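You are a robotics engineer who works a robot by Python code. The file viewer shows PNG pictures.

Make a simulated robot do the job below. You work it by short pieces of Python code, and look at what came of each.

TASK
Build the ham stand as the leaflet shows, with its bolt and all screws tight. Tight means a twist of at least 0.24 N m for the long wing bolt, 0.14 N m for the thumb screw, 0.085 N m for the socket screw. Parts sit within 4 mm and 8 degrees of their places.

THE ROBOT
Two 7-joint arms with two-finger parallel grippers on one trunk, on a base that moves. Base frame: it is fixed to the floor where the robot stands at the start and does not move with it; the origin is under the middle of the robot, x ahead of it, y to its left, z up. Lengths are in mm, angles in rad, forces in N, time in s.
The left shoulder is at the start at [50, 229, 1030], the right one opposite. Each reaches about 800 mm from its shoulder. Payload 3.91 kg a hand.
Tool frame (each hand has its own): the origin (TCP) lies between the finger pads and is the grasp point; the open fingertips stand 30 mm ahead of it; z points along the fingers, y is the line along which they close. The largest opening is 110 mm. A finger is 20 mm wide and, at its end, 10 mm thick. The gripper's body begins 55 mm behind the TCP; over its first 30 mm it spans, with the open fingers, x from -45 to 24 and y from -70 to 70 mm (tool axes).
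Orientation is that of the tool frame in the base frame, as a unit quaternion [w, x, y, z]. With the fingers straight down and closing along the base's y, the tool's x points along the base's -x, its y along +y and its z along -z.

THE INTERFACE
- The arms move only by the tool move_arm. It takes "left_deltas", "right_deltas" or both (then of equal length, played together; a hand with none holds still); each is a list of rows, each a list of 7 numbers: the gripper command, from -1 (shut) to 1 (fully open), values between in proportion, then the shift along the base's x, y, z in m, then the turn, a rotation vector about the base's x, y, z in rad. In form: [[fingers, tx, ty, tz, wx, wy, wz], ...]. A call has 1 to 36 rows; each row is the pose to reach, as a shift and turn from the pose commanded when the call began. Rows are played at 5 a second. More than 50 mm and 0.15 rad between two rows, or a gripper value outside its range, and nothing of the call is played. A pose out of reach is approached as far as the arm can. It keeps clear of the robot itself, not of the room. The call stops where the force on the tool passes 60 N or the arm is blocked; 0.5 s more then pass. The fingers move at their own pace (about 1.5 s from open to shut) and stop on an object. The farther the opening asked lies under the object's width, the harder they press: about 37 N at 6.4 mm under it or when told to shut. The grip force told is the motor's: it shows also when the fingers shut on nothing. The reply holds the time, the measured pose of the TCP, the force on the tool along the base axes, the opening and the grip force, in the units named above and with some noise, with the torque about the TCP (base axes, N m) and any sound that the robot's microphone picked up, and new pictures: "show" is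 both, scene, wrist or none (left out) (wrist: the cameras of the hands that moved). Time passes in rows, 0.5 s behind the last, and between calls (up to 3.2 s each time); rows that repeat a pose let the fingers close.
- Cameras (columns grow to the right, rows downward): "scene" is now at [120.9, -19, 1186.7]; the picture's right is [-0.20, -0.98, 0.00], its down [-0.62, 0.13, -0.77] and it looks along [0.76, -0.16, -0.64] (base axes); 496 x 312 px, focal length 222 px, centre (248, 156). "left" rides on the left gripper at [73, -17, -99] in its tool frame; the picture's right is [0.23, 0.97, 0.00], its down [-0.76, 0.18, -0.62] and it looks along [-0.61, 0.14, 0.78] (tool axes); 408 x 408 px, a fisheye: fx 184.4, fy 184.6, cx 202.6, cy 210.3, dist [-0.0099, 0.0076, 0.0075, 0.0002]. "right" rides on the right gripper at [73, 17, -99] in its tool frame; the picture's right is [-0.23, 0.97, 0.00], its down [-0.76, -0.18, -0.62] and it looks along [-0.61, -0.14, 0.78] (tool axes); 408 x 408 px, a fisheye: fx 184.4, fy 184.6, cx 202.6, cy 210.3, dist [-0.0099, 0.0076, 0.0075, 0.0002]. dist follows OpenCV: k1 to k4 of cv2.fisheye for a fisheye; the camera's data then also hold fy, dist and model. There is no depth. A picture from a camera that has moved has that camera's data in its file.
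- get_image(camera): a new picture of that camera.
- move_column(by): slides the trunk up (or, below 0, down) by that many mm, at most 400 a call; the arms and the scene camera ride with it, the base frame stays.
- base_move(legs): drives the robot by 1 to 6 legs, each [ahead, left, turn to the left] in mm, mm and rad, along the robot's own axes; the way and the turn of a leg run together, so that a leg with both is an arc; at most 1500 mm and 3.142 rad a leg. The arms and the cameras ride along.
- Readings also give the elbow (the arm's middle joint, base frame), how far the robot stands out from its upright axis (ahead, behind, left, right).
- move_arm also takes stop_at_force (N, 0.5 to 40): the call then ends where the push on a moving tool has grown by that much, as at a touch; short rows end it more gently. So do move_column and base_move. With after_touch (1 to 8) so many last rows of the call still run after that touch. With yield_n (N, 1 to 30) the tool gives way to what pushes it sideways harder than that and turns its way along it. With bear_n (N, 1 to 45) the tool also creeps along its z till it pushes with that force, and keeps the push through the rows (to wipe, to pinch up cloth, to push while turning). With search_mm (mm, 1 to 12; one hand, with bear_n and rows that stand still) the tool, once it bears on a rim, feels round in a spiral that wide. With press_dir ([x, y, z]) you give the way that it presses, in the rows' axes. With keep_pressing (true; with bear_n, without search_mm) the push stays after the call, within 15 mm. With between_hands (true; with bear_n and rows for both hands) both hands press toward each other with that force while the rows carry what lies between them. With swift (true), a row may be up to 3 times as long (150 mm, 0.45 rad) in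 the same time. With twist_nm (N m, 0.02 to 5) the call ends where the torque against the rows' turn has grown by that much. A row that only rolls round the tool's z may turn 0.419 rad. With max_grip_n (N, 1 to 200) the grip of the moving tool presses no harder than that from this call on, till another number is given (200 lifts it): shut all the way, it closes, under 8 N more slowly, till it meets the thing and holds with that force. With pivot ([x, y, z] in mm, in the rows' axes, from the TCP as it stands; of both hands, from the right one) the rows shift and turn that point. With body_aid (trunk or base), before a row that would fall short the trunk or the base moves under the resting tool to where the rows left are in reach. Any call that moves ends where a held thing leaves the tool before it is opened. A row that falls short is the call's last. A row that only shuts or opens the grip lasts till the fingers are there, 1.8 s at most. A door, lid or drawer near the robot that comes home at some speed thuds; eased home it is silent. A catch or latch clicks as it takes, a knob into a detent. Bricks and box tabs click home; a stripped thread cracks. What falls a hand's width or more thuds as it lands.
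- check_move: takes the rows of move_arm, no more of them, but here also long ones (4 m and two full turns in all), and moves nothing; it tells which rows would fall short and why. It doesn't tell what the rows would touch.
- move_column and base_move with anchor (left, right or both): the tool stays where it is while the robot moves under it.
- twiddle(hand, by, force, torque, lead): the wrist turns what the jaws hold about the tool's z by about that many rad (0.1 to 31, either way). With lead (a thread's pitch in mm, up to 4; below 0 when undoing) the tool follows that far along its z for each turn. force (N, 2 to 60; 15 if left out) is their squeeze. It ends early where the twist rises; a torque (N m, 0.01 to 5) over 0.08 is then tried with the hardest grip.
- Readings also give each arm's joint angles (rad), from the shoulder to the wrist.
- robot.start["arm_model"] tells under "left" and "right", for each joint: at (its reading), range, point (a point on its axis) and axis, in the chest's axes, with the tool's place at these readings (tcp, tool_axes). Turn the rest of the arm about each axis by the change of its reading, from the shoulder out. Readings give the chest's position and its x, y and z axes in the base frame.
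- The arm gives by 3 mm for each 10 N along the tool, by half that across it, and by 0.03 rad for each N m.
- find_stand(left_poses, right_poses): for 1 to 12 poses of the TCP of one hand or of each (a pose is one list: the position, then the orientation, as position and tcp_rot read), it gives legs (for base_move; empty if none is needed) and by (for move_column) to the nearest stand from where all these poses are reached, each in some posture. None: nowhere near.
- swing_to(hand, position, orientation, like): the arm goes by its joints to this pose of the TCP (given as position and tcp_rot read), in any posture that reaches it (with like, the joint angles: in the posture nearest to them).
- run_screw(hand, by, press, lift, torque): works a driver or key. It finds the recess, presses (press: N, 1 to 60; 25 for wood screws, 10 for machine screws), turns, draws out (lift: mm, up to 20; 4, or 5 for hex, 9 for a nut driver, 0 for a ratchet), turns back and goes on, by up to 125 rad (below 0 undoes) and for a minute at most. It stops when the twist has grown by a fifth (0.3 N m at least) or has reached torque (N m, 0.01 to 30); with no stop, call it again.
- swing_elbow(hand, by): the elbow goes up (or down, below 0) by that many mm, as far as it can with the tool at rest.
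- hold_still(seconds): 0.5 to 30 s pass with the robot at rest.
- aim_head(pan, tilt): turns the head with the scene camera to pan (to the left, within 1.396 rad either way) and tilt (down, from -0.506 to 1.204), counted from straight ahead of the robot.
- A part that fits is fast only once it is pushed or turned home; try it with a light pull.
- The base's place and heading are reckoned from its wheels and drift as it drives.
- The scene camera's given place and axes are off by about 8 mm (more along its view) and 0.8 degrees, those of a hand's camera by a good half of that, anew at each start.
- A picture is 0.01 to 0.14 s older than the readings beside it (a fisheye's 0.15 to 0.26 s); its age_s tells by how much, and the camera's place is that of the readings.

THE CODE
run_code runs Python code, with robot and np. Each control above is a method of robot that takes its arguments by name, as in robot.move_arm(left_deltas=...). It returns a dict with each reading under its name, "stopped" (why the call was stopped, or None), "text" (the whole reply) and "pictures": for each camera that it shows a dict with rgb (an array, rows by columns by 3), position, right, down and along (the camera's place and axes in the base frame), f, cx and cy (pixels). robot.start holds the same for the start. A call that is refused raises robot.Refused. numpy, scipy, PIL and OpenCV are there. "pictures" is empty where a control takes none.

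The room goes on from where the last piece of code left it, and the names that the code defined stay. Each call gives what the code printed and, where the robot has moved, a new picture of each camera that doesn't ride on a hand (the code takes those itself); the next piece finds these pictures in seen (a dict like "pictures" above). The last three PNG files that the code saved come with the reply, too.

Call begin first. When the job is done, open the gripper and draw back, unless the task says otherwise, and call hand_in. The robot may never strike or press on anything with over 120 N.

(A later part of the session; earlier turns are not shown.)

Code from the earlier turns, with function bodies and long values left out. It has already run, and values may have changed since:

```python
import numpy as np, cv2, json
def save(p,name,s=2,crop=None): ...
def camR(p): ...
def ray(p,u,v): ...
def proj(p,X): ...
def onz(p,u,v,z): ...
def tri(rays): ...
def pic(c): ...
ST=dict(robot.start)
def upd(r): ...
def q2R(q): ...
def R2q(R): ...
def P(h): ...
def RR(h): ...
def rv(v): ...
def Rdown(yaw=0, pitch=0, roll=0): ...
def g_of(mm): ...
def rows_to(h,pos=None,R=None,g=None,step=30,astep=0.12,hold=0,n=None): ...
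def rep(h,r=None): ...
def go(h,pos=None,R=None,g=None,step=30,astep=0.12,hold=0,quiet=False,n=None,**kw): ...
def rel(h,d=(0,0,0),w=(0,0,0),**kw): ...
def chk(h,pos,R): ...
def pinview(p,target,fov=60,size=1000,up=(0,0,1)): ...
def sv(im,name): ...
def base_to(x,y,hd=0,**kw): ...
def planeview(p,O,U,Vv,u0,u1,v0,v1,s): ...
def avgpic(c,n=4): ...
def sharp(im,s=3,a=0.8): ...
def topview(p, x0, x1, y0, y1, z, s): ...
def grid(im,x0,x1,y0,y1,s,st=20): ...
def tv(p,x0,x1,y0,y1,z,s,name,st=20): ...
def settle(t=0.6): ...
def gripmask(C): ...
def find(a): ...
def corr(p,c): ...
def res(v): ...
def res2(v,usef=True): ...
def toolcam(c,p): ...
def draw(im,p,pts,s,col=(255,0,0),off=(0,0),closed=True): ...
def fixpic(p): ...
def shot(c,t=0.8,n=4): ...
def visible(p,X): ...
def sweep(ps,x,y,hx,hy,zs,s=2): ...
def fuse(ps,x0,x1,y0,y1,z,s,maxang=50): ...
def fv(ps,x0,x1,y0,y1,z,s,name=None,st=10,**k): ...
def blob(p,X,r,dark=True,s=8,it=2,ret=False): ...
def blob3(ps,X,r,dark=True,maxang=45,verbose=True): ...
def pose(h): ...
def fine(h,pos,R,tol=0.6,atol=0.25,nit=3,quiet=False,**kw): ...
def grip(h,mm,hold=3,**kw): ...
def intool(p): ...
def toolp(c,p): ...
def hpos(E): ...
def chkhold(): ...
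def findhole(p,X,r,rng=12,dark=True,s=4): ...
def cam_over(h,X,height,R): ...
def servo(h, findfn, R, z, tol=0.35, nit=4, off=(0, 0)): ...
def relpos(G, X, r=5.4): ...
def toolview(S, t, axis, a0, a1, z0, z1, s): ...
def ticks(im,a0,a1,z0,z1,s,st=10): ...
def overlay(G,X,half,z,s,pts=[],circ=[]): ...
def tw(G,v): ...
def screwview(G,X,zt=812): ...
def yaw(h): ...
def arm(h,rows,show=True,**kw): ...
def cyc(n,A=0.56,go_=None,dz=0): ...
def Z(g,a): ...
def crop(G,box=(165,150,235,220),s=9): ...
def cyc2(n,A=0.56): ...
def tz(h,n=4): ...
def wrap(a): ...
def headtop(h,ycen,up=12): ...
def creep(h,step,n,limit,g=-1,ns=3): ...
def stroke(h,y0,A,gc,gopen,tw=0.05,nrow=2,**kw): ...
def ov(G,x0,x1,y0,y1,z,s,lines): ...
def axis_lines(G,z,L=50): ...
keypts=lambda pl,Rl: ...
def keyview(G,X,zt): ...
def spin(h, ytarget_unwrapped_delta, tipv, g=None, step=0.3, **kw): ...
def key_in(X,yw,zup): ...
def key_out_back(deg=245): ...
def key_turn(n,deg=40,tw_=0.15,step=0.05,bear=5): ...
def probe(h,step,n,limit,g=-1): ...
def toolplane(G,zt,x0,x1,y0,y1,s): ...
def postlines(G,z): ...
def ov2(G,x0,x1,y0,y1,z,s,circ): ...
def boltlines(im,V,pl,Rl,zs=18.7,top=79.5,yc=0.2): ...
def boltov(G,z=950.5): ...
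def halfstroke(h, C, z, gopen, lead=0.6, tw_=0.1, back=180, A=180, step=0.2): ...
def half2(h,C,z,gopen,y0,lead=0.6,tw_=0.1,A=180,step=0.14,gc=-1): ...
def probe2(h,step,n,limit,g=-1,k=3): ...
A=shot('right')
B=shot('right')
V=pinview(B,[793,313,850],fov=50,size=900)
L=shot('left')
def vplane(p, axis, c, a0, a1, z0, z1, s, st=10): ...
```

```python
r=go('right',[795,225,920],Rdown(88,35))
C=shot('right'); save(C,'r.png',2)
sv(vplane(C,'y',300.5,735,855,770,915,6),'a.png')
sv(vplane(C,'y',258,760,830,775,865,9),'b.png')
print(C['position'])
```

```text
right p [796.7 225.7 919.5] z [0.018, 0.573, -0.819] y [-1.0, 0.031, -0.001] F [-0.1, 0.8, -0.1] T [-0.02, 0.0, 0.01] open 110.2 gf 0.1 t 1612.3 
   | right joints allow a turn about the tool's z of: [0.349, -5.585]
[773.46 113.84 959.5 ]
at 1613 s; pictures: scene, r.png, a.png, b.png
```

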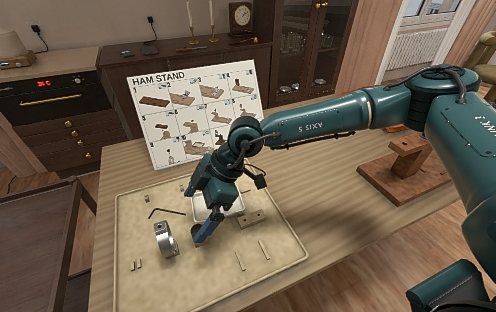

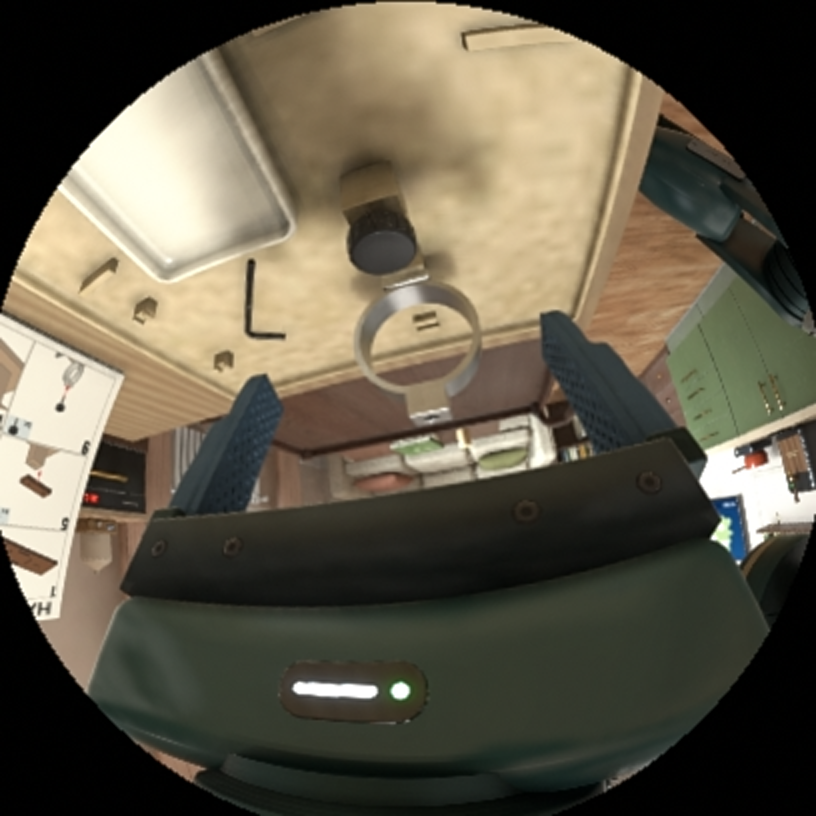

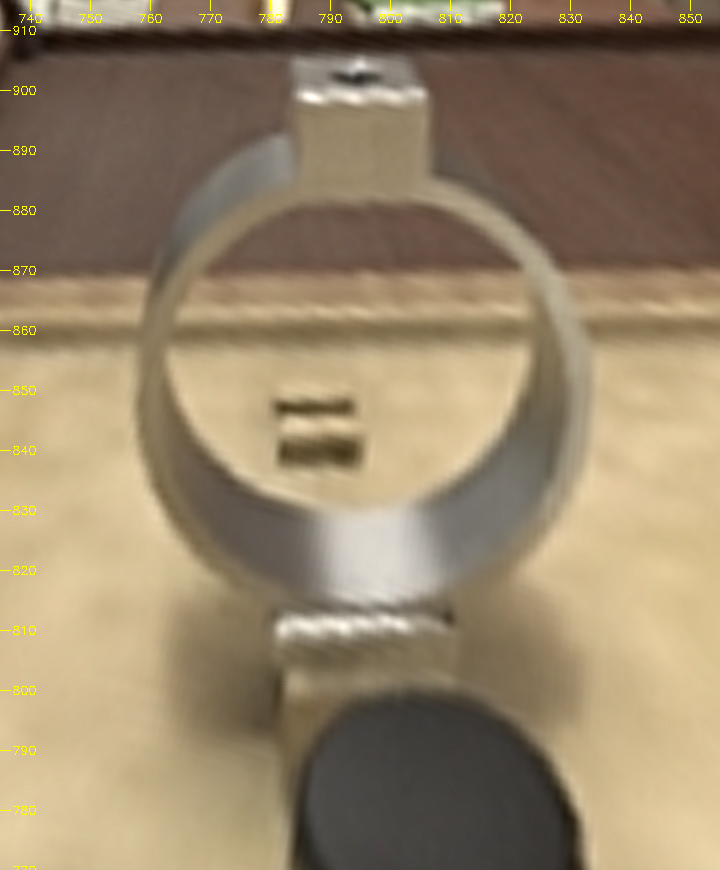

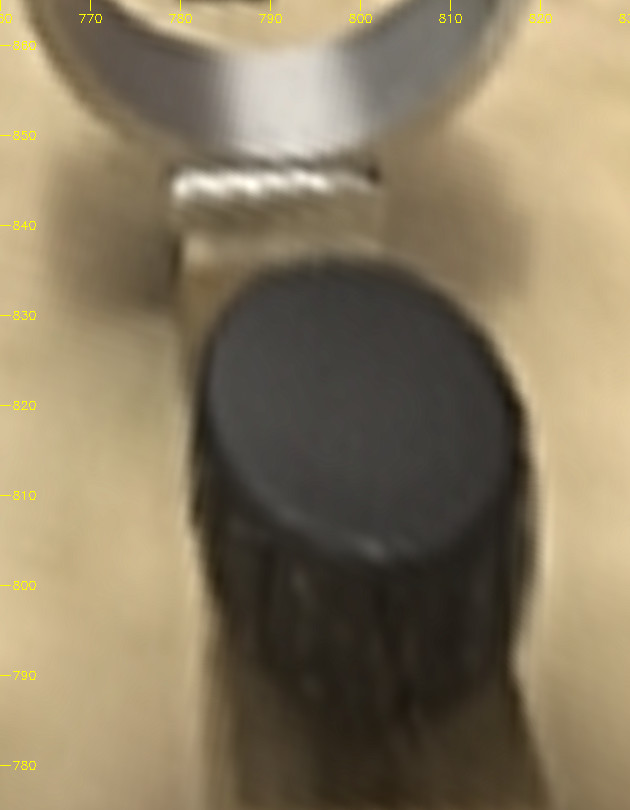

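```python
def tri2(items):
    Am=np.zeros((3,3)); b=np.zeros(3)
    for o,q in items:
        o=np.array(o,float); d=np.array(q,float)-o; d/=np.linalg.norm(d); M=np.eye(3)-np.outer(d,d); Am+=M; b+=M@o
    X=np.linalg.solve(Am,b)
    res=[np.linalg.norm(np.cross(X-np.array(o),(np.array(q)-np.array(o))/np.linalg.norm(np.array(q)-np.array(o)))) for o,q in items]
    return X.round(1),np.round(res,1)
print('knob',tri2([(A['position'],[779,257.5,898]),(C['position'],[800,258,820])]))
print('boss',tri2([(A['position'],[795.6,311,898]),(C['position'],[794.3,300.5,902])]))
r=go('right',[790,215,1030],Rdown(88,0))
r=spin('right',272,[0,0,0])
r=go('right',[795,311,960],Rdown(0),g=g_of(50))
r=fine('right',[795.5,311,945],Rdown(0))
A2=shot('right'); tv(A2,760,830,270,350,898.5,10,'a.png',10)
print(findhole(A2,[795.5,311,898.5],4))
```

```text
knob (array([796.3, 240.3, 837. ]), array([0.4, 0.4]))
boss (array([795.4, 311. , 898.7]), array([0.1, 0.1]))
right p [ 788.4  215.3 1029.9] z [0.0, 0.0, -1.0] y [-1.0, 0.031, 0.0] F [0.1, -0.3, 0.3] T [-0.01, 0.0, 0.01] open 110.2 gf 0.0 t 1614.7 
   | right joints allow a turn about the tool's z of: [0.524, -5.934]
right p [ 789.6  215.3 1030. ] z [0.006, 0.004, -1.0] y [-0.008, 1.0, 0.004] F [-0.9, -0.6, 0.6] T [0.0, 0.01, 0.02] open 110.2 gf 0.1 t 1618.3 
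   | right joints allow a turn about the tool's z of: [5.236, -1.222]
   yaw 0.5 
right p [794.6 310.7 959.9] z [-0.0, -0.004, -1.0] y [0.002, 1.0, -0.004] F [0.3, 0.4, 0.0] T [0.0, 0.0, 0.01] open 49.6 gf 0.2 t 1619.6 
   | right joints allow a turn about the tool's z of: [4.712, -1.222]
fine right [795.37 310.99 945.01] err [ 0.13  0.01 -0.01] [-0.17 -0.18  0.02] F [0.01, 0.34, 0.09] open 49.6
(array([801.74, 306.04, 898.5 ]), 11.8, 0.44)
at 1623 s; pictures: scene, a.png
```

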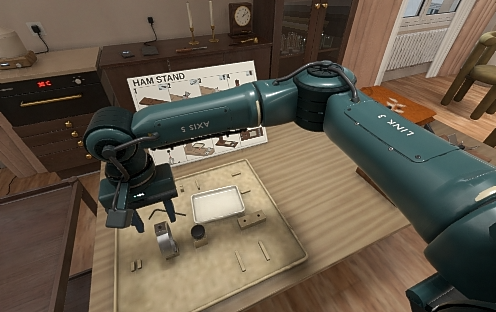

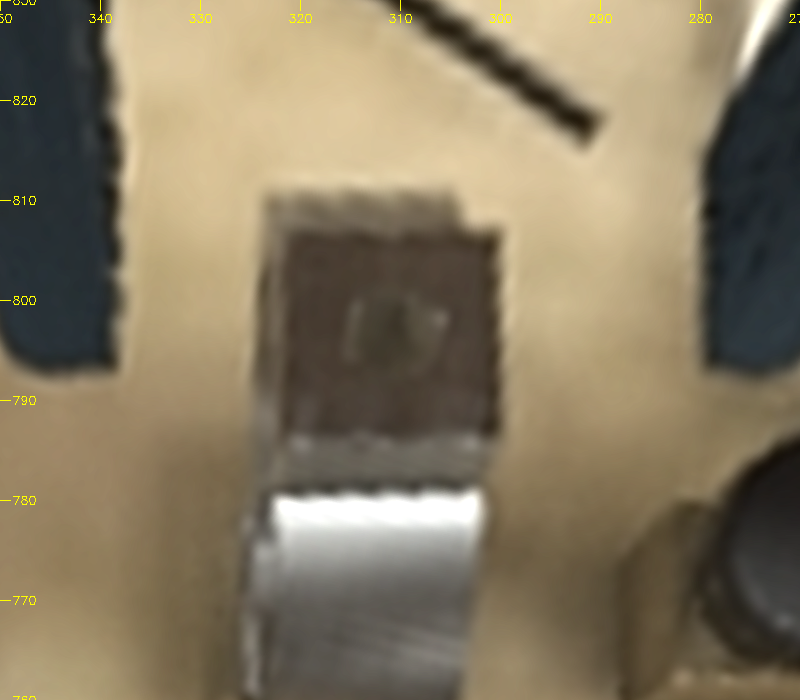

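```python
r=go('right',[796,311,902],Rdown(0),step=5,stop_at_force=5)
r=fine('right',[796,311,902],Rdown(0))
r=grip('right',None,max_grip_n=200)
print(settle(0.8)['right_mean force'])
PICK=P('right').copy(); RP=RR('right').copy()
G=shot('right'); save(G,'r.png',2)
r=rel('right',(0,0,8),step=1.5,stop_at_force=12)
print(settle(0.8)['right_mean force'])
```

```text
right p [795.  311.5 901.7] z [0.002, -0.002, -1.0] y [0.0, 1.0, -0.002] F [-0.4, -0.7, 0.4] T [0.02, 0.0, -0.01] open 49.6 gf 0.1 t 1625.2 
   | right joints allow a turn about the tool's z of: [4.712, -1.222]
fine right [796.7  310.12 901.14] err [-0.7   0.88  0.86] [-0.11 -0.19  0.09] F [0.01, 0.11, 0.14] open 49.6
right p [797.1 309.8 901.1] z [-0.006, 0.002, -1.0] y [0.002, 1.0, 0.002] F [0.5, -0.1, 0.1] T [-0.02, 0.0, 0.0] open 21.9 gf 36.3 t 1630.8 
   | right joints allow a turn about the tool's z of: [4.712, -1.222]
[0.06, 0.05, -0.04]
right p [795.2 309.  908.6] z [-0.004, 0.004, -1.0] y [0.002, 1.0, 0.004] F [0.1, -0.1, -2.1] T [0.01, 0.02, 0.0] open 21.9 gf 36.6 t 1634.1 
   | right joints allow a turn about the tool's z of: [4.712, -1.222]
[0.19, 0.08, -1.94]
at 1635 s; pictures: scene, r.png
```

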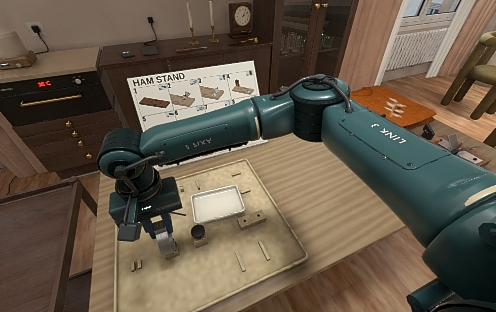

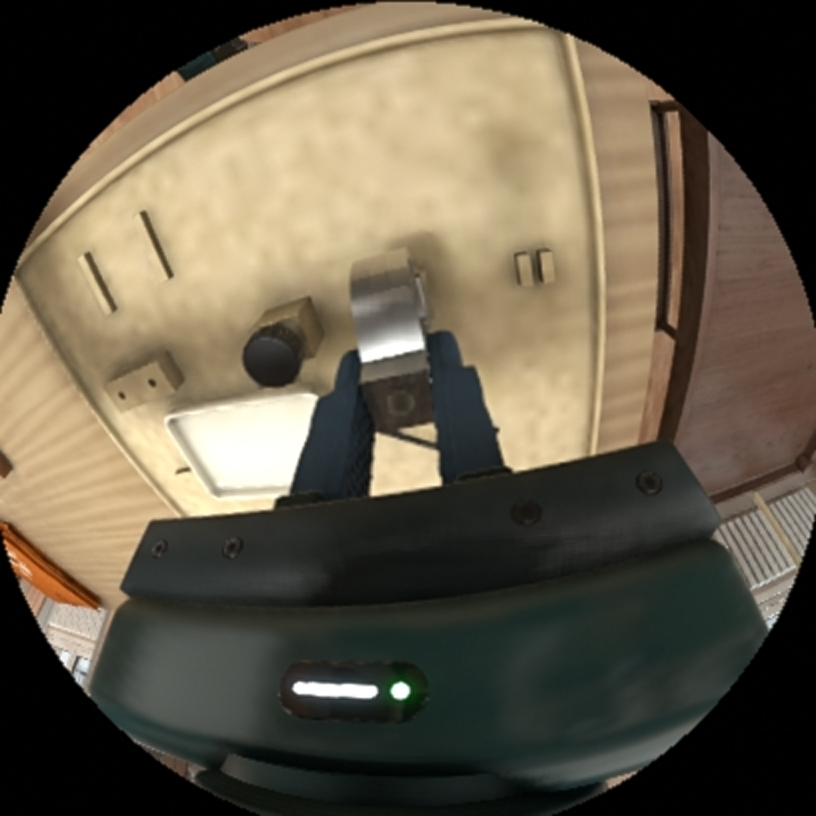

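```python
r=go('right',[796,310,935],RP,step=2,stop_at_force=6)
r=go('right',[796,310,1000],RP,step=10)
print(settle(0.8)['right_mean force'])
G=shot('right'); save(G,'r.png',2)
```

```text
right p [797.8 309.5 936.1] z [-0.006, 0.002, -1.0] y [0.002, 1.0, 0.002] F [0.1, -0.6, -2.3] T [0.01, 0.02, 0.0] open 21.9 gf 36.3 t 1638.0 
   | right joints allow a turn about the tool's z of: [4.712, -1.222]
right p [795.2 310.7 998.9] z [-0.006, 0.002, -1.0] y [0.002, 1.0, 0.002] F [1.1, 0.2, -1.0] T [-0.01, 0.01, -0.03] open 21.9 gf 37.0 t 1639.7 
   | right joints allow a turn about the tool's z of: [4.712, -1.222]
[0.4, 0.14, -1.59]
at 1641 s; pictures: scene, r.png
```

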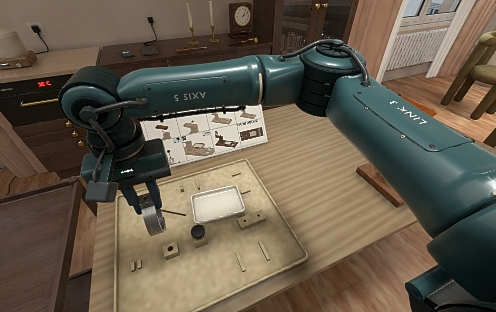

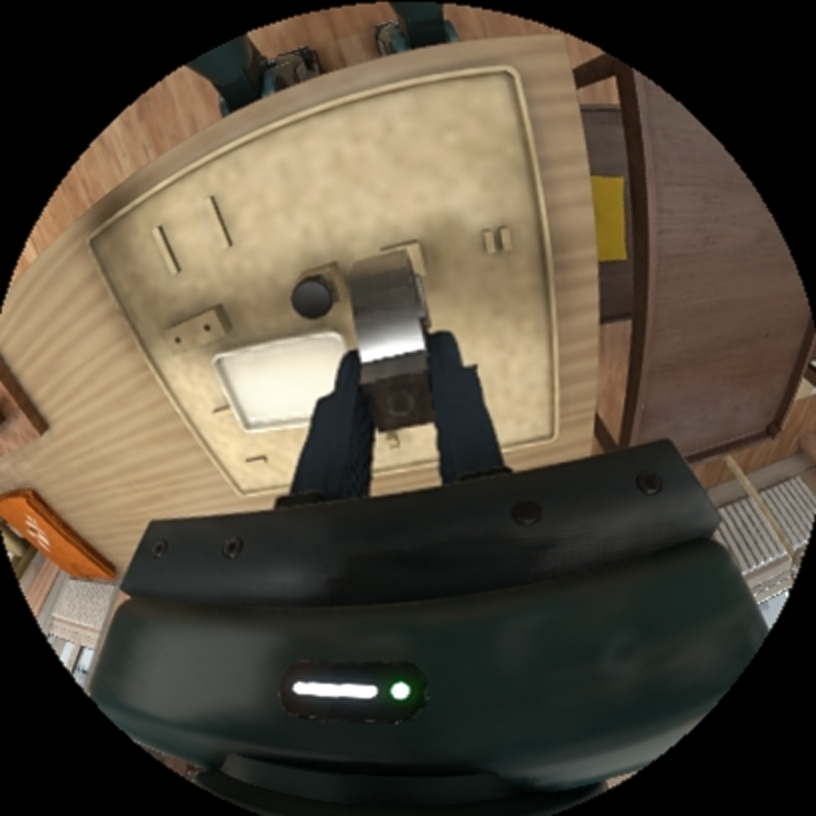

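```python
print(ST['head pan, tilt'], seen['scene']['position'])
print(chk('right',[720,200,1220],Rdown(0)))
r=go('right',[730,200,1100],Rdown(0),step=20)
r=go('right',[715,200,1220],Rdown(0),step=20)
r=upd(robot.aim_head(pan=-0.25,tilt=0.25))
S1=shot('scene'); t1=(P('right').copy(),RR('right').copy())
sv(ticks(sharp(toolview(S1,t1,[0,1,0],-50,50,-20,130,6),4,0.6),-50,50,-20,130,6),'a.png')
r=spin('right',-100,[0,0,0],step=0.15)
S2=shot('scene'); t2=(P('right').copy(),RR('right').copy())
sv(ticks(sharp(toolview(S2,t2,[1,0,0],-50,50,-20,130,6),4,0.6),-50,50,-20,130,6),'b.png')
print(S1['position'])
```

```text
[-0.398, 0.7] [ 496.   235.6 1316.5]
every row is in reach
None
right p [ 729.6  200.6 1101.1] z [0.004, -0.006, -1.0] y [0.0, 1.0, -0.006] F [0.3, -0.5, -2.3] T [-0.02, 0.01, 0.0] open 21.9 gf 37.3 t 1643.5 
   | right joints allow a turn about the tool's z of: [5.411, -1.396]
right p [ 715.7  198.2 1219.9] z [0.008, 0.002, -1.0] y [-0.002, 1.0, 0.002] F [0.4, -0.4, -1.5] T [-0.01, 0.01, -0.02] open 21.9 gf 36.6 t 1645.1 
   | right joints allow a turn about the tool's z of: [5.236, -1.396]
right p [ 717.4  199.2 1219.8] z [-0.0, -0.003, -1.0] y [0.986, -0.168, 0.0] F [0.0, 0.0, -2.4] T [0.05, 0.0, 0.03] open 21.9 gf 36.9 t 1650.1 
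   | right joints allow a turn about the tool's z of: [3.491, -3.142]
   yaw -99.7 
[ 510.7  246.1 1358.5]
at 1651 s; pictures: scene, a.png, b.png
```

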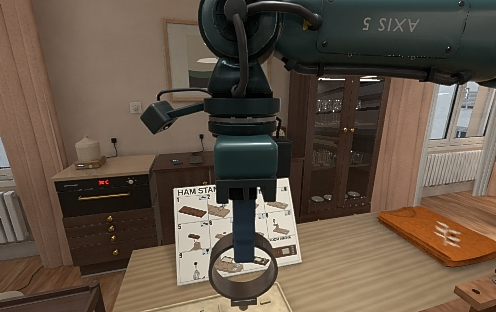

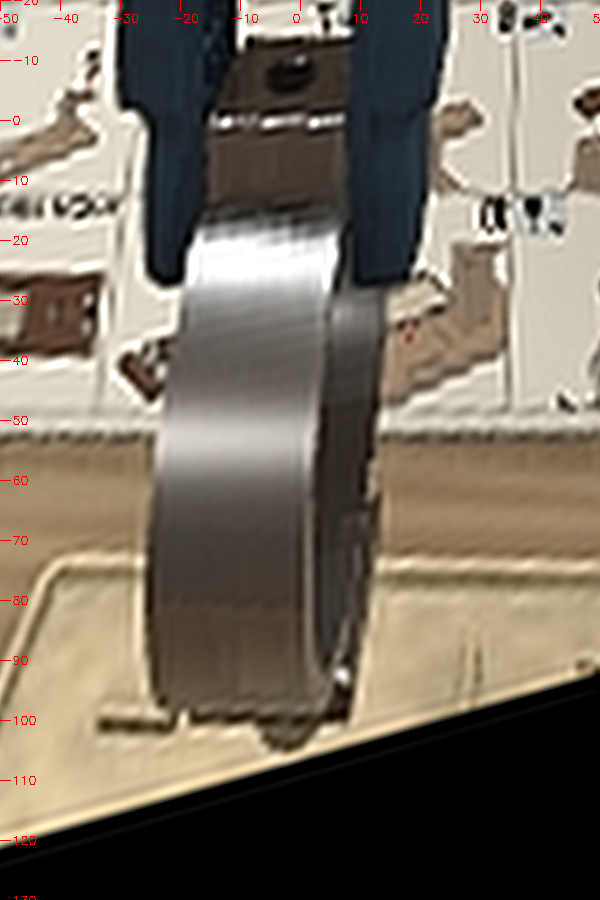

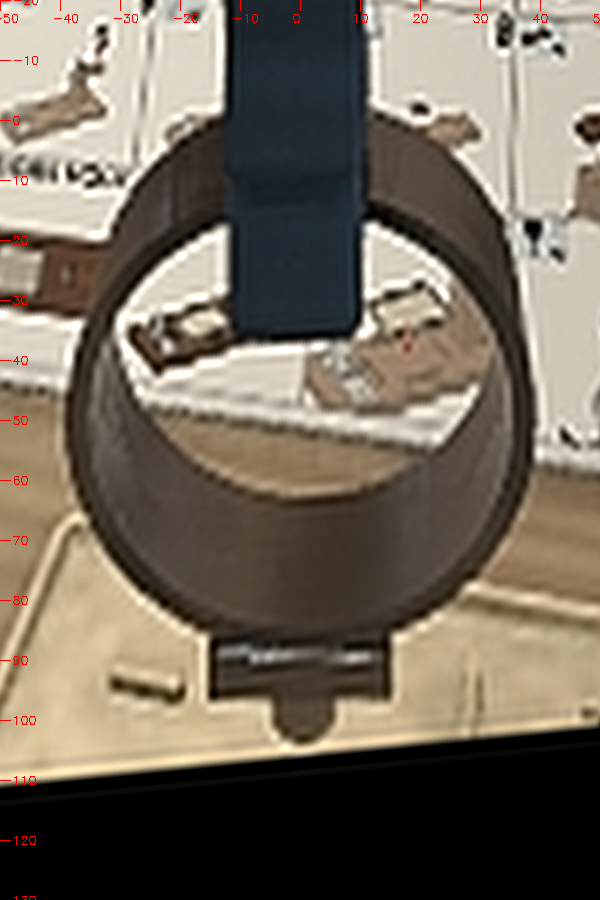

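```python
r=spin('right',100,[0,0,0],step=0.15)
r=go('right',[760,110,1130],Rdown(0),step=20)
r=upd(robot.aim_head(pan=-0.3,tilt=0.7))
r=base_to(385,-190)
rep('right')
r=go('right',[775,-275,1100],Rdown(0),step=15)
G=shot('right'); save(G,'r.png',2)
tv(G,720,820,-460,-280,948,5,'a.png',10)
print(findhole(G,[766.5,-323.5,948],6.7,rng=20))
```

```text
right p [ 716.4  200.3 1220.5] z [0.004, 0.004, -1.0] y [-0.0, 1.0, 0.004] F [0.3, 0.4, -2.0] T [-0.02, 0.04, 0.02] open 21.9 gf 37.3 t 1653.6 
   | right joints allow a turn about the tool's z of: [5.236, -1.396]
   yaw 0.0 
right p [ 757.4  109.4 1128.3] z [-0.0, -0.002, -1.0] y [0.002, 1.0, -0.002] F [0.1, 0.6, -2.7] T [-0.03, 0.01, 0.0] open 21.9 gf 36.9 t 1655.4 
   | right joints allow a turn about the tool's z of: [5.411, -1.047]
base [388.2, -194.4, 0.006] None
right p [ 765.2 -349.1 1126.4] z [0.0, -0.002, -1.0] y [-0.01, 1.0, -0.002] F [-1.0, 0.2, -3.0] T [-0.03, 0.0, 0.02] open 21.9 gf 36.9 t 1661.1 
right p [ 774.5 -275.4 1102.2] z [0.0, -0.004, -1.0] y [0.0, 1.0, -0.004] F [-0.4, -0.2, -1.5] T [0.0, -0.05, 0.02] open 21.9 gf 36.9 t 1662.7 
   | right joints allow a turn about the tool's z of: [5.411, -1.222]
(array([ 761.37, -327.59,  948.  ]), 12.6, 0.89)
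at 1663 s; pictures: scene, r.png, a.png
```

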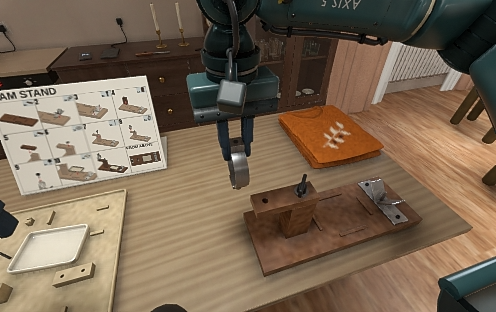

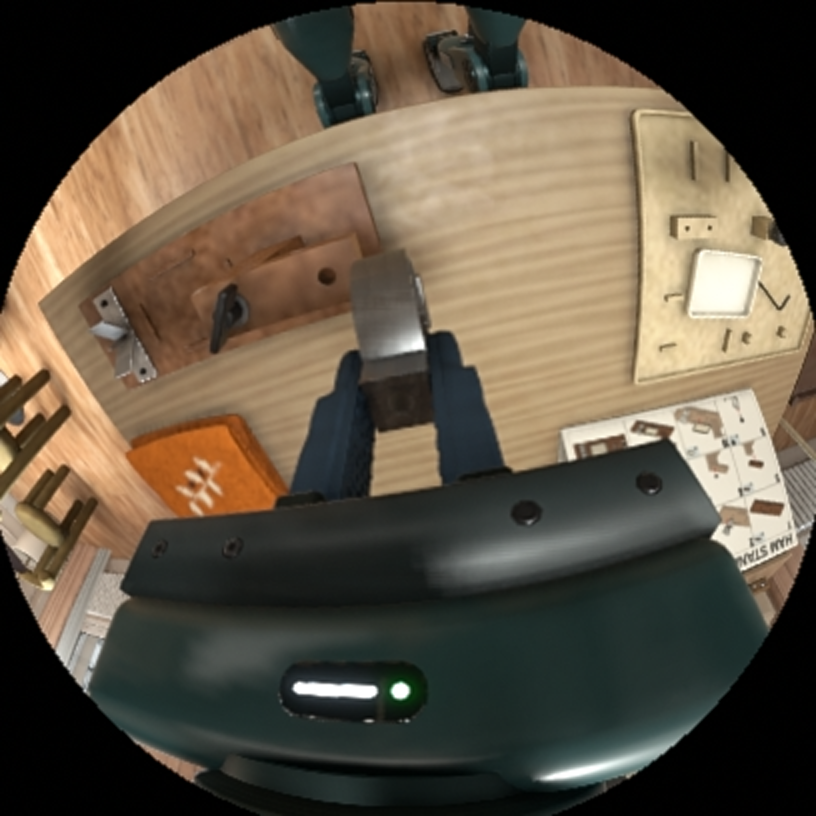

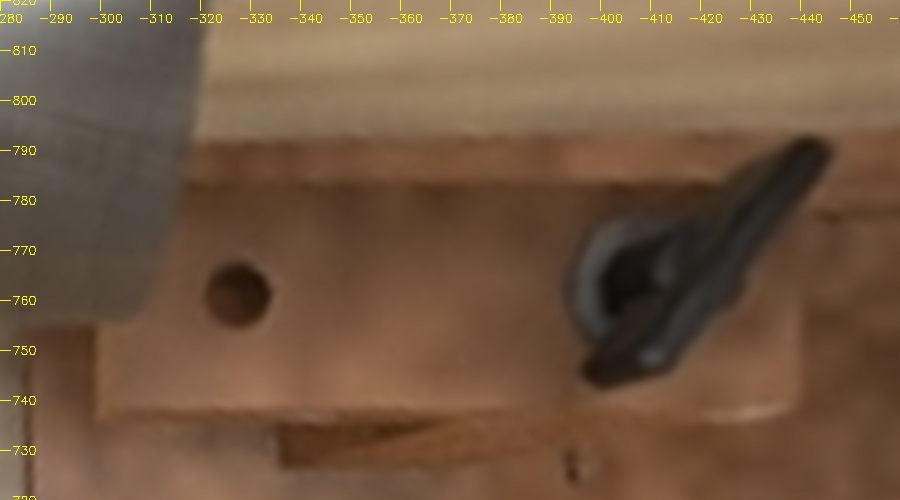

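```python
r=fine('right',[762.5,-290,1075],Rdown(0.5))
G=shot('right'); h1=findhole(G,[761.4,-327.6,948],6.7); print(h1)
tv(G,660,880,-740,-280,807,2.5,'a.png',20)
r=fine('right',[762.5,-365,1105],Rdown(0.5))
G2=shot('right'); h2=findhole(G2,[761.4,-327.6,948],6.7); print(h2)
tv(G2,720,820,-400,-280,948,6,'b.png',10)
print(tri2([(G['position'],h1[0]),(G2['position'],h2[0])]))
```

```text
fine right [ 762.47 -289.96 1075.35] err [ 0.03 -0.04 -0.35] [ 0.15  0.04 -0.03] F [-0.06, -0.11, -2.13] open 21.9
(array([ 766.8 , -332.59,  948.  ]), 14.5, 0.55)
fine right [ 762.71 -365.63 1105.65] err [-0.21  0.63 -0.65] [-0.05  0.02 -0.  ] F [0.01, 0.13, -1.96] open 21.9
(array([ 763.41, -325.65,  948.  ]), 9.5, 0.75)
(array([ 759. , -327.2,  968.1]), array([1.1, 1.1]))
at 1675 s; pictures: scene, a.png, b.png
```

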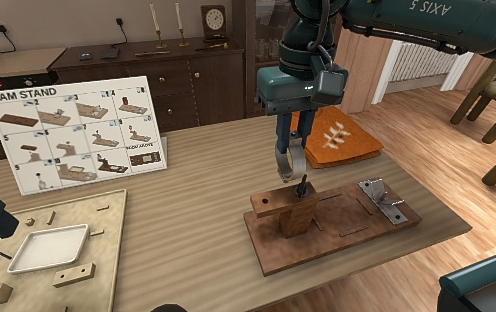

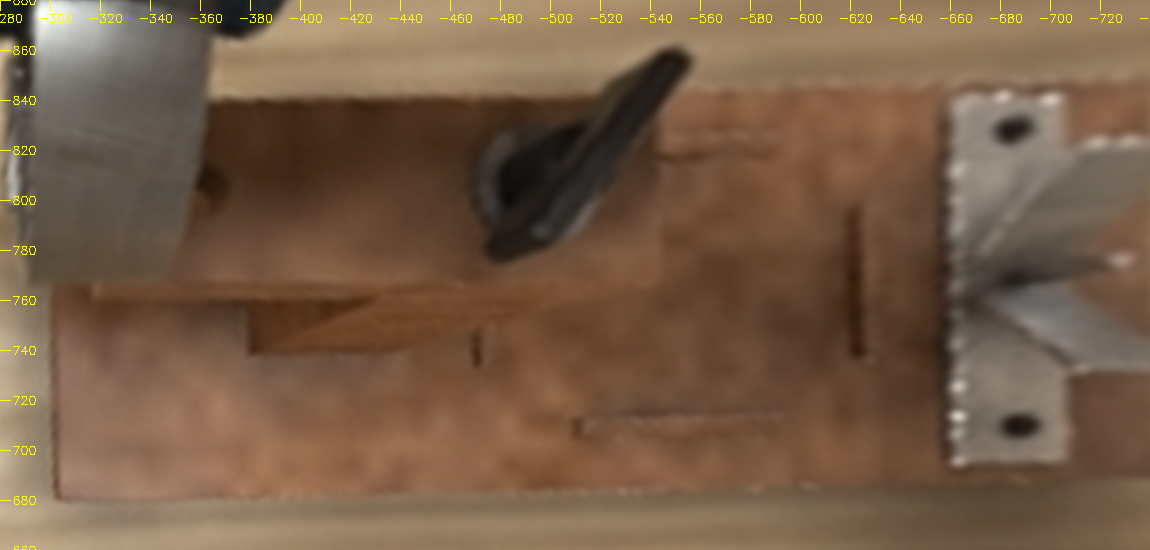

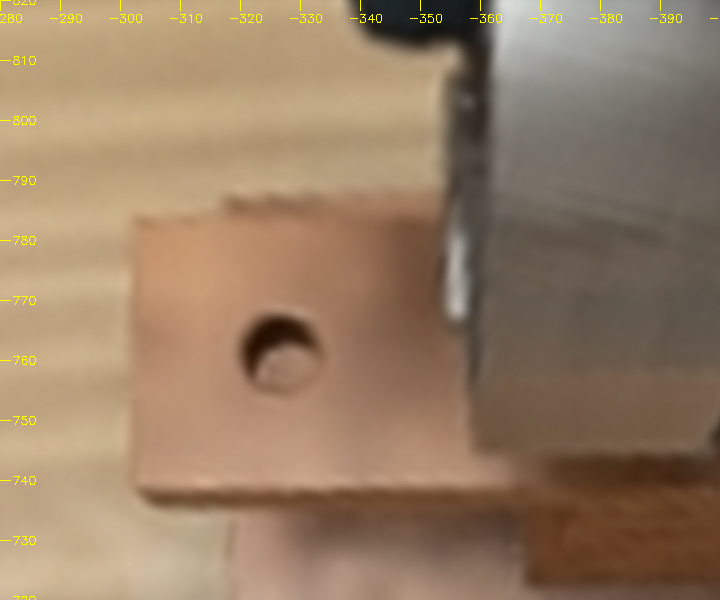

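```python
R1=Rdown(1.0)
r=fine('right',[762,-327,1070],R1)
r=go('right',[762,-327,1040],R1,step=1,stop_at_force=4)
r=settle(0.8); print(r['right_mean force'],P('right'))
S=shot('scene'); V=pinview(S,[762,-327,980],fov=25,size=800); sv(sharp(V['rgb'],4,0.6),'a.png')
```

```text
fine right [ 761.47 -327.43 1070.59] err [ 0.53  0.43 -0.59] [ 0.09  0.   -0.03] F [0.01, -0.32, -1.92] open 21.9
right p [ 762.5 -327.8 1043.1] z [0.0, 0.0, -1.0] y [-0.018, 1.0, 0.0] F [3.1, -0.4, -3.4] T [0.02, 0.06, 0.07] open 21.9 gf 37.2 t 1682.9 STOP: stopped in row 29 (right hand): the force on the tool changed by as much as was asked; the commanded pose now lies on the row's line, as far along as the tool got
   | right joints allow a turn about the tool's z of: [5.236, -1.222]
   | heard: snap
   | stopped in row 29 (right hand): the force on the tool changed by as much as was asked; the commanded pose now lies on the row's line, as far along as the tool got
[2.78, -0.87, -2.28] [ 762.4 -327.8 1043.1]
at 1685 s; pictures: scene, a.png
```

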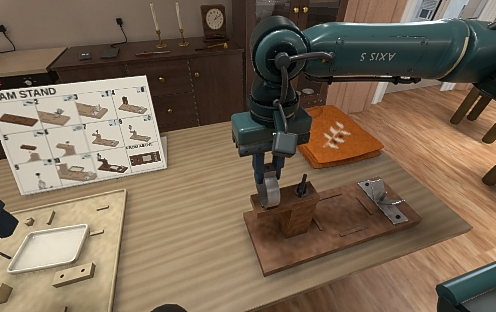

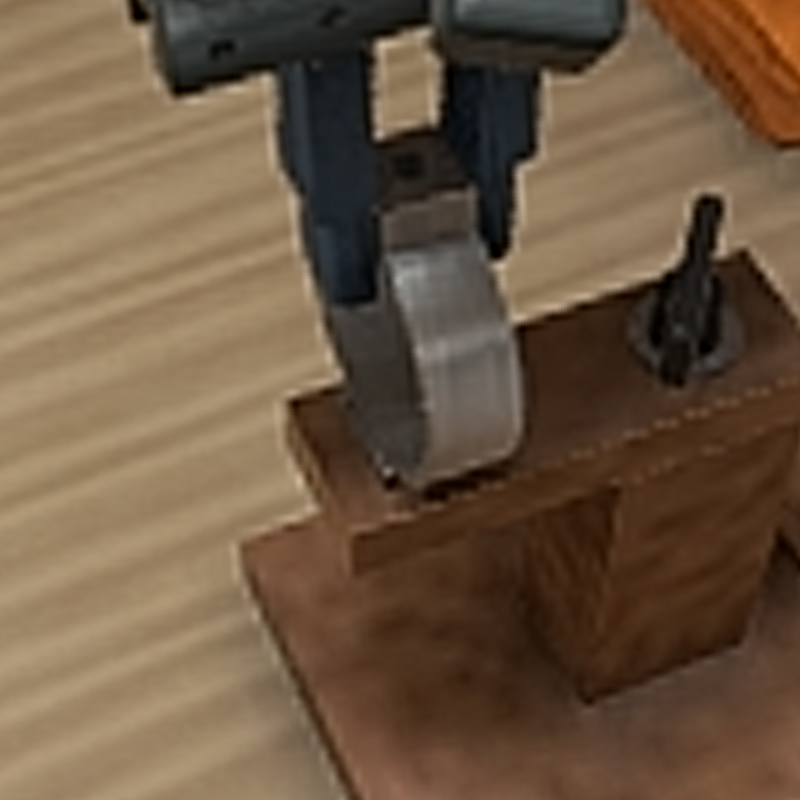

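```python
r=rel('right',(0,0,-5),step=0.7,stop_at_force=10)
r=settle(0.8); print(r['right_mean force'],P('right'))
r=rel('right',(0,0,3),step=0.7,stop_at_force=7)
r=settle(0.8); print(r['right_mean force'],P('right'))
r=rel('right',(0,0,3),step=0.7,stop_at_force=4)
r=settle(0.8); print(r['right_mean force'],P('right'))
```

```text
right p [ 762.4 -327.8 1043.1] z [-0.002, 0.002, -1.0] y [-0.018, 1.0, 0.002] F [0.4, -0.5, 0.8] T [0.01, 0.08, 0.06] open 21.9 gf 37.4 t 1686.8 STOP: stopped in row 8 (right hand): the force on the tool changed by as much as was asked; the commanded pose now lies on the row's line, as far along as the tool got
   | right joints allow a turn about the tool's z of: [5.236, -1.222]
   | stopped in row 8 (right hand): the force on the tool changed by as much as was asked; the commanded pose now lies on the row's line, as far along as the tool got
[0.94, -0.26, 0.37] [ 762.4 -327.8 1043.1]
right p [ 762.5 -327.9 1043.1] z [-0.002, 0.002, -1.0] y [-0.018, 1.0, 0.002] F [-0.9, 0.0, -8.9] T [0.11, 0.03, 0.06] open 21.9 gf 36.7 t 1688.7 
   | right joints allow a turn about the tool's z of: [5.236, -1.222]
[-0.5, 0.77, -8.98] [ 762.5 -327.9 1043.1]
right p [ 762.5 -327.8 1043.1] z [-0.002, -0.0, -1.0] y [-0.016, 1.0, 0.0] F [0.0, 0.9, -7.2] T [0.03, 0.07, 0.05] open 21.9 gf 37.0 t 1691.1 STOP: stopped in row 5 (right hand): the force on the tool changed by as much as was asked; the commanded pose now lies on the row's line, as far along as the tool got
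   | right joints allow a turn about the tool's z of: [5.236, -1.222]
   | stopped in row 5 (right hand): the force on the tool changed by as much as was asked; the commanded pose now lies on the row's line, as far along as the tool got
[-0.31, 0.33, -6.49] [ 762.5 -327.8 1043.1]
at 1692 s; pictures: scene
```

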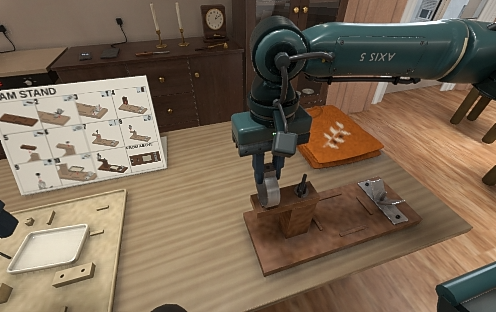

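```python
r=rel('right',(0,0,-2),step=1); print(settle(0.6)['right_mean force'])
probe('right',0.008,3,0.25)
r=arm('right',[Z(-1,0.008*(i+1)) for i in range(3)])
r=grip('right',50)
r=go('right',[762,-327,1100],R1,step=10)
G=shot('right'); tv(G,715,815,-380,-280,1040.7,8,'a.png',10); save(G,'r.png',2)
```

```text
right p [ 762.5 -327.8 1043.1] z [-0.002, -0.0, -1.0] y [-0.016, 1.0, 0.0] F [0.4, -0.2, -0.8] T [-0.02, 0.13, 0.05] open 21.9 gf 37.1 t 1692.5 
   | right joints allow a turn about the tool's z of: [5.236, -1.222]
[-0.06, -0.02, -0.23]
yaw 0.9 Tz 0.22 F [1.5, -0.5, 0.9] open 21.9 []
yaw 0.8 Tz 0.59 F [0.2, -0.5, 0.2] open 21.9 []
right p [ 762.6 -327.7 1043.1] z [0.0, -0.002, -1.0] y [-0.014, 1.0, -0.002] F [0.3, 0.9, 0.3] T [0.02, 0.08, 0.04] open 21.9 gf 37.4 t 1694.5 
   | right joints allow a turn about the tool's z of: [5.236, -1.222]
   yaw 0.8 
right p [ 762.7 -327.8 1043. ] z [-0.004, -0.004, -1.0] y [-0.026, 1.0, -0.004] F [0.1, -0.1, 0.6] T [0.04, 0.01, 0.0] open 49.5 gf 0.0 t 1695.9 
   | right joints allow a turn about the tool's z of: [5.236, -1.222]
right p [ 760.  -326.3 1101.1] z [0.01, 0.004, -1.0] y [-0.018, 1.0, 0.004] F [-0.2, -0.7, -0.2] T [-0.01, 0.0, -0.05] open 49.5 gf 0.0 t 1697.5 
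   | right joints allow a turn about the tool's z of: [5.236, -1.222]
at 1698 s; pictures: scene, a.png, r.png
```

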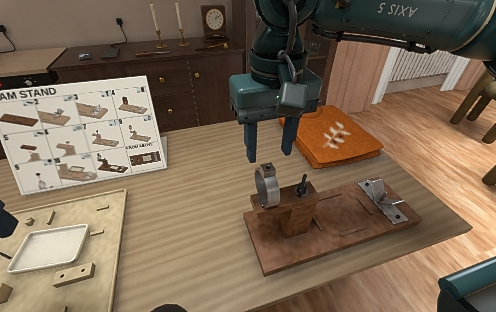

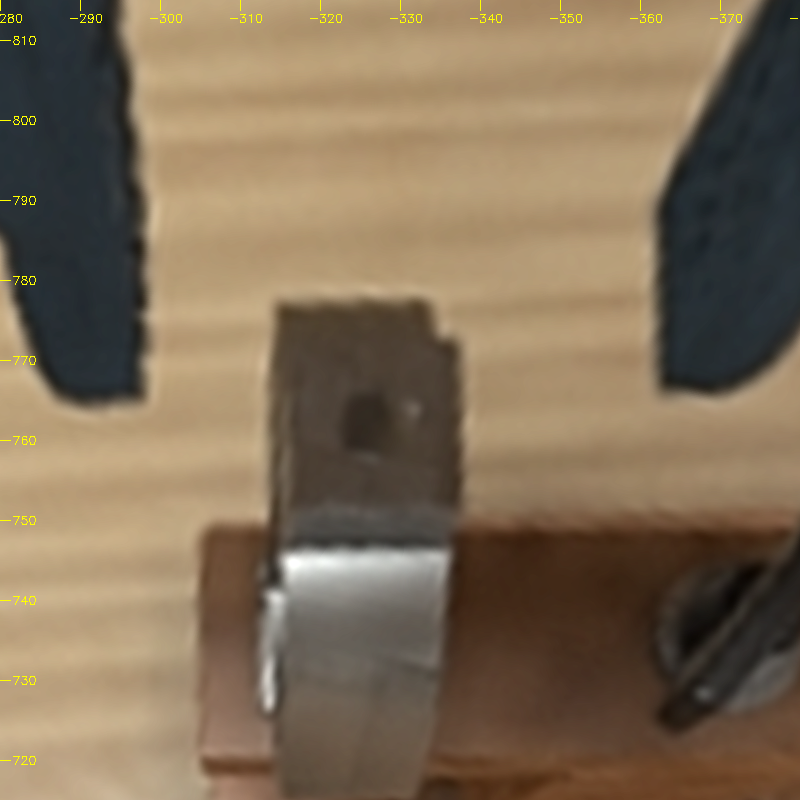

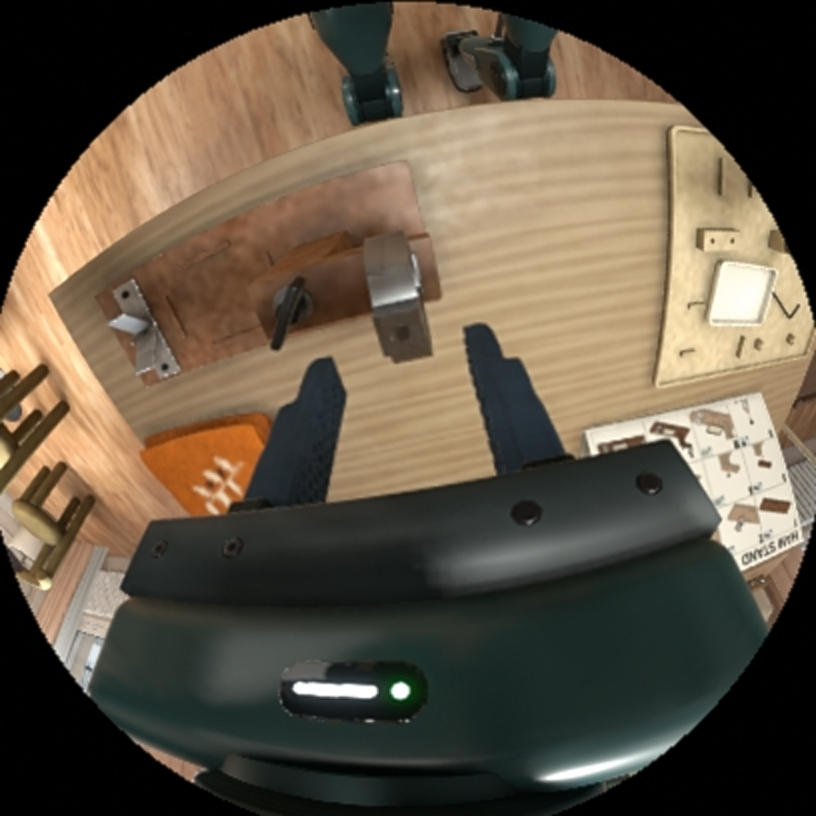

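```python
r=go('right',[760,-327,1130],Rdown(0),step=15)
r=base_to(385,220)
r=go('right',[796,240,930],Rdown(0),g=g_of(60),step=25)
A=shot('right'); tv(A,750,850,195,290,837,8,'a.png',10)
r=go('right',[715,240,890],Rdown(0,25),step=20)
B=shot('right'); sv(vplane(B,'x',796,200,290,775,865,9),'b.png')
save(B,'r.png',2)
```

```text
right p [ 761.1 -327.4 1128.4] z [0.0, 0.0, -1.0] y [0.002, 1.0, 0.0] F [1.1, 0.6, 0.7] T [0.03, 0.01, 0.0] open 49.5 gf 0.0 t 1699.2 
   | right joints allow a turn about the tool's z of: [5.411, -1.222]
base [389.0, 224.4, -0.004] None
right p [795.3 239.5 932.7] z [0.002, -0.002, -1.0] y [0.0, 1.0, -0.002] F [0.5, 0.1, 0.5] T [0.02, 0.0, 0.04] open 60.1 gf 0.1 t 1706.2 
   | right joints allow a turn about the tool's z of: [4.712, -1.222]
right p [714.  241.4 888. ] z [0.424, 0.005, -0.906] y [0.001, 1.0, 0.006] F [0.7, -0.3, -0.6] T [-0.03, 0.01, 0.02] open 60.1 gf 0.0 t 1708.4 
   | right joints allow a turn about the tool's z of: [4.538, -2.269]
at 1709 s; pictures: scene, a.png, b.png, r.png
```

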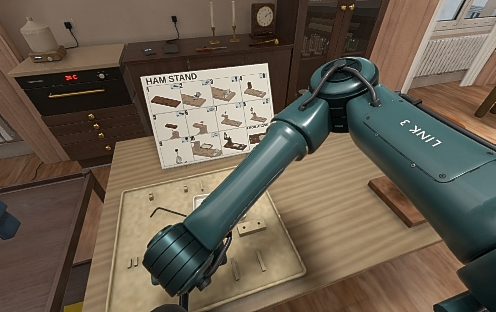

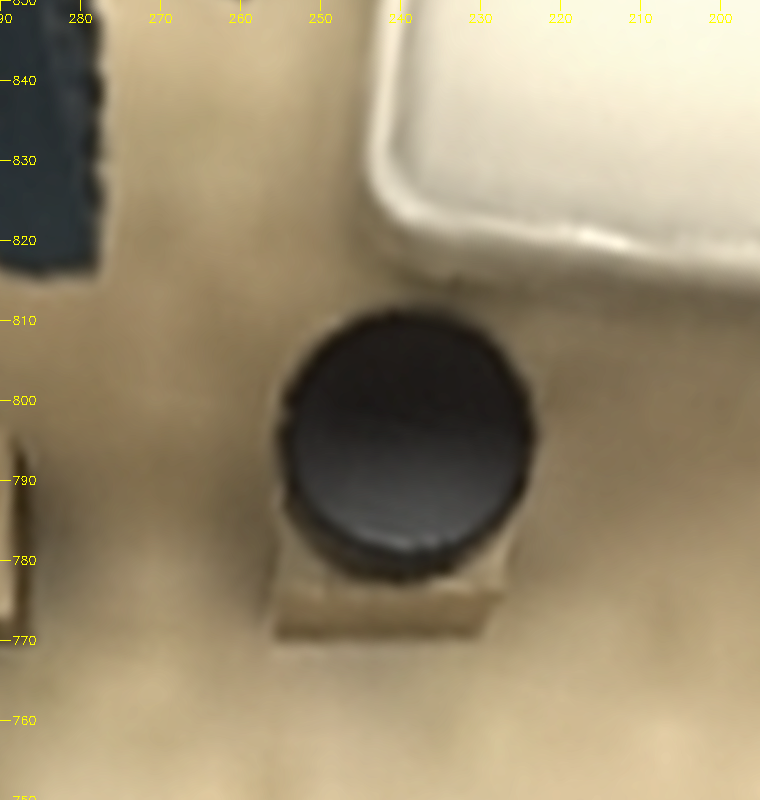

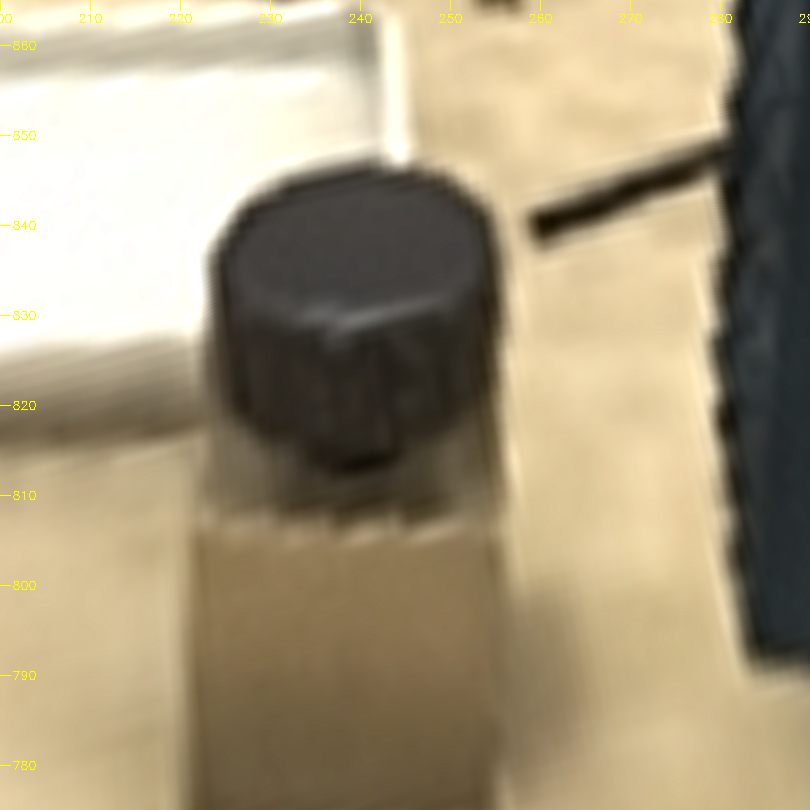

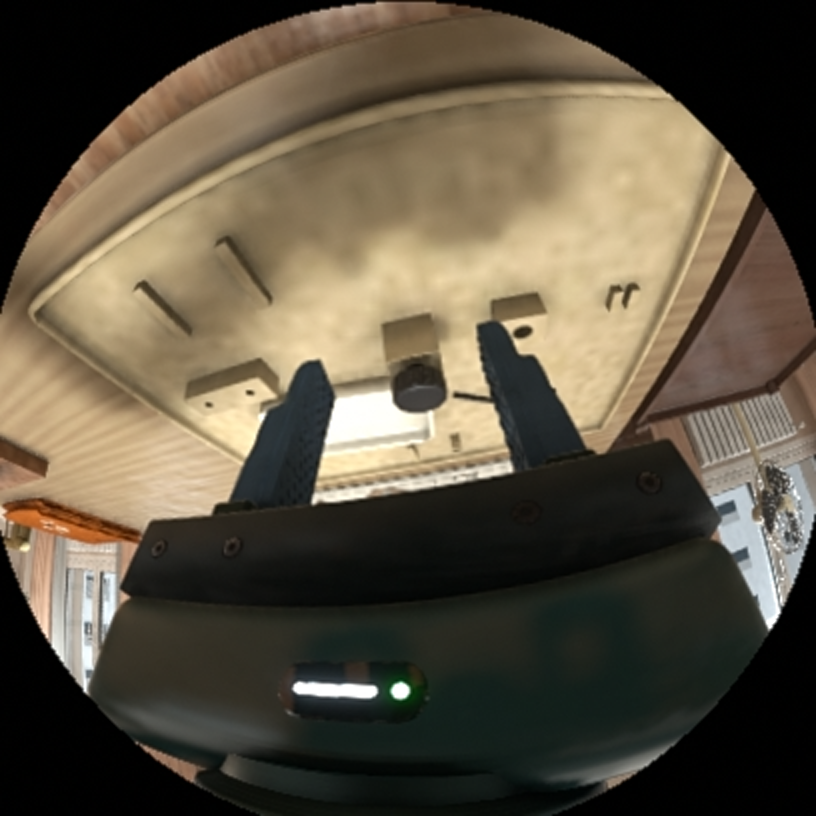

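```python
r=go('right',[740,240,920],Rdown(0,10),step=20)
r=go('right',[796.3,239.2,900],Rdown(0),g=g_of(50),step=20)
r=fine('right',[796.3,239.2,880],Rdown(0))
G=shot('right')
sv(ov2(G,760,830,200,280,837,10,[([796.3,239.2,837],16,(255,0,0))]),'a.png')
print(blob(G,np.array([796.3,239.2,837]),16,True,ret=True,it=2))
```

```text
right p [742.4 240.5 921.4] z [0.175, -0.004, -0.985] y [0.0, 1.0, -0.004] F [0.6, 0.0, -0.3] T [-0.02, -0.04, 0.0] open 60.1 gf 0.1 t 1710.2 
   | right joints allow a turn about the tool's z of: [4.538, -1.571]
right p [795.1 236.2 899.2] z [-0.002, 0.0, -1.0] y [0.0, 1.0, 0.0] F [-1.1, 0.1, -0.1] T [0.0, -0.01, 0.01] open 49.8 gf 0.2 t 1711.3 
   | right joints allow a turn about the tool's z of: [4.712, -1.222]
fine right [796.44 240.28 880.75] err [-0.14 -1.08 -0.75] [-0.05 -0.07  0.01] F [0.11, 0.36, 0.25] open 49.8
(array([794.02, 241.19, 837.  ]), np.float64(36.063823537379605))
at 1717 s; pictures: scene, a.png
```

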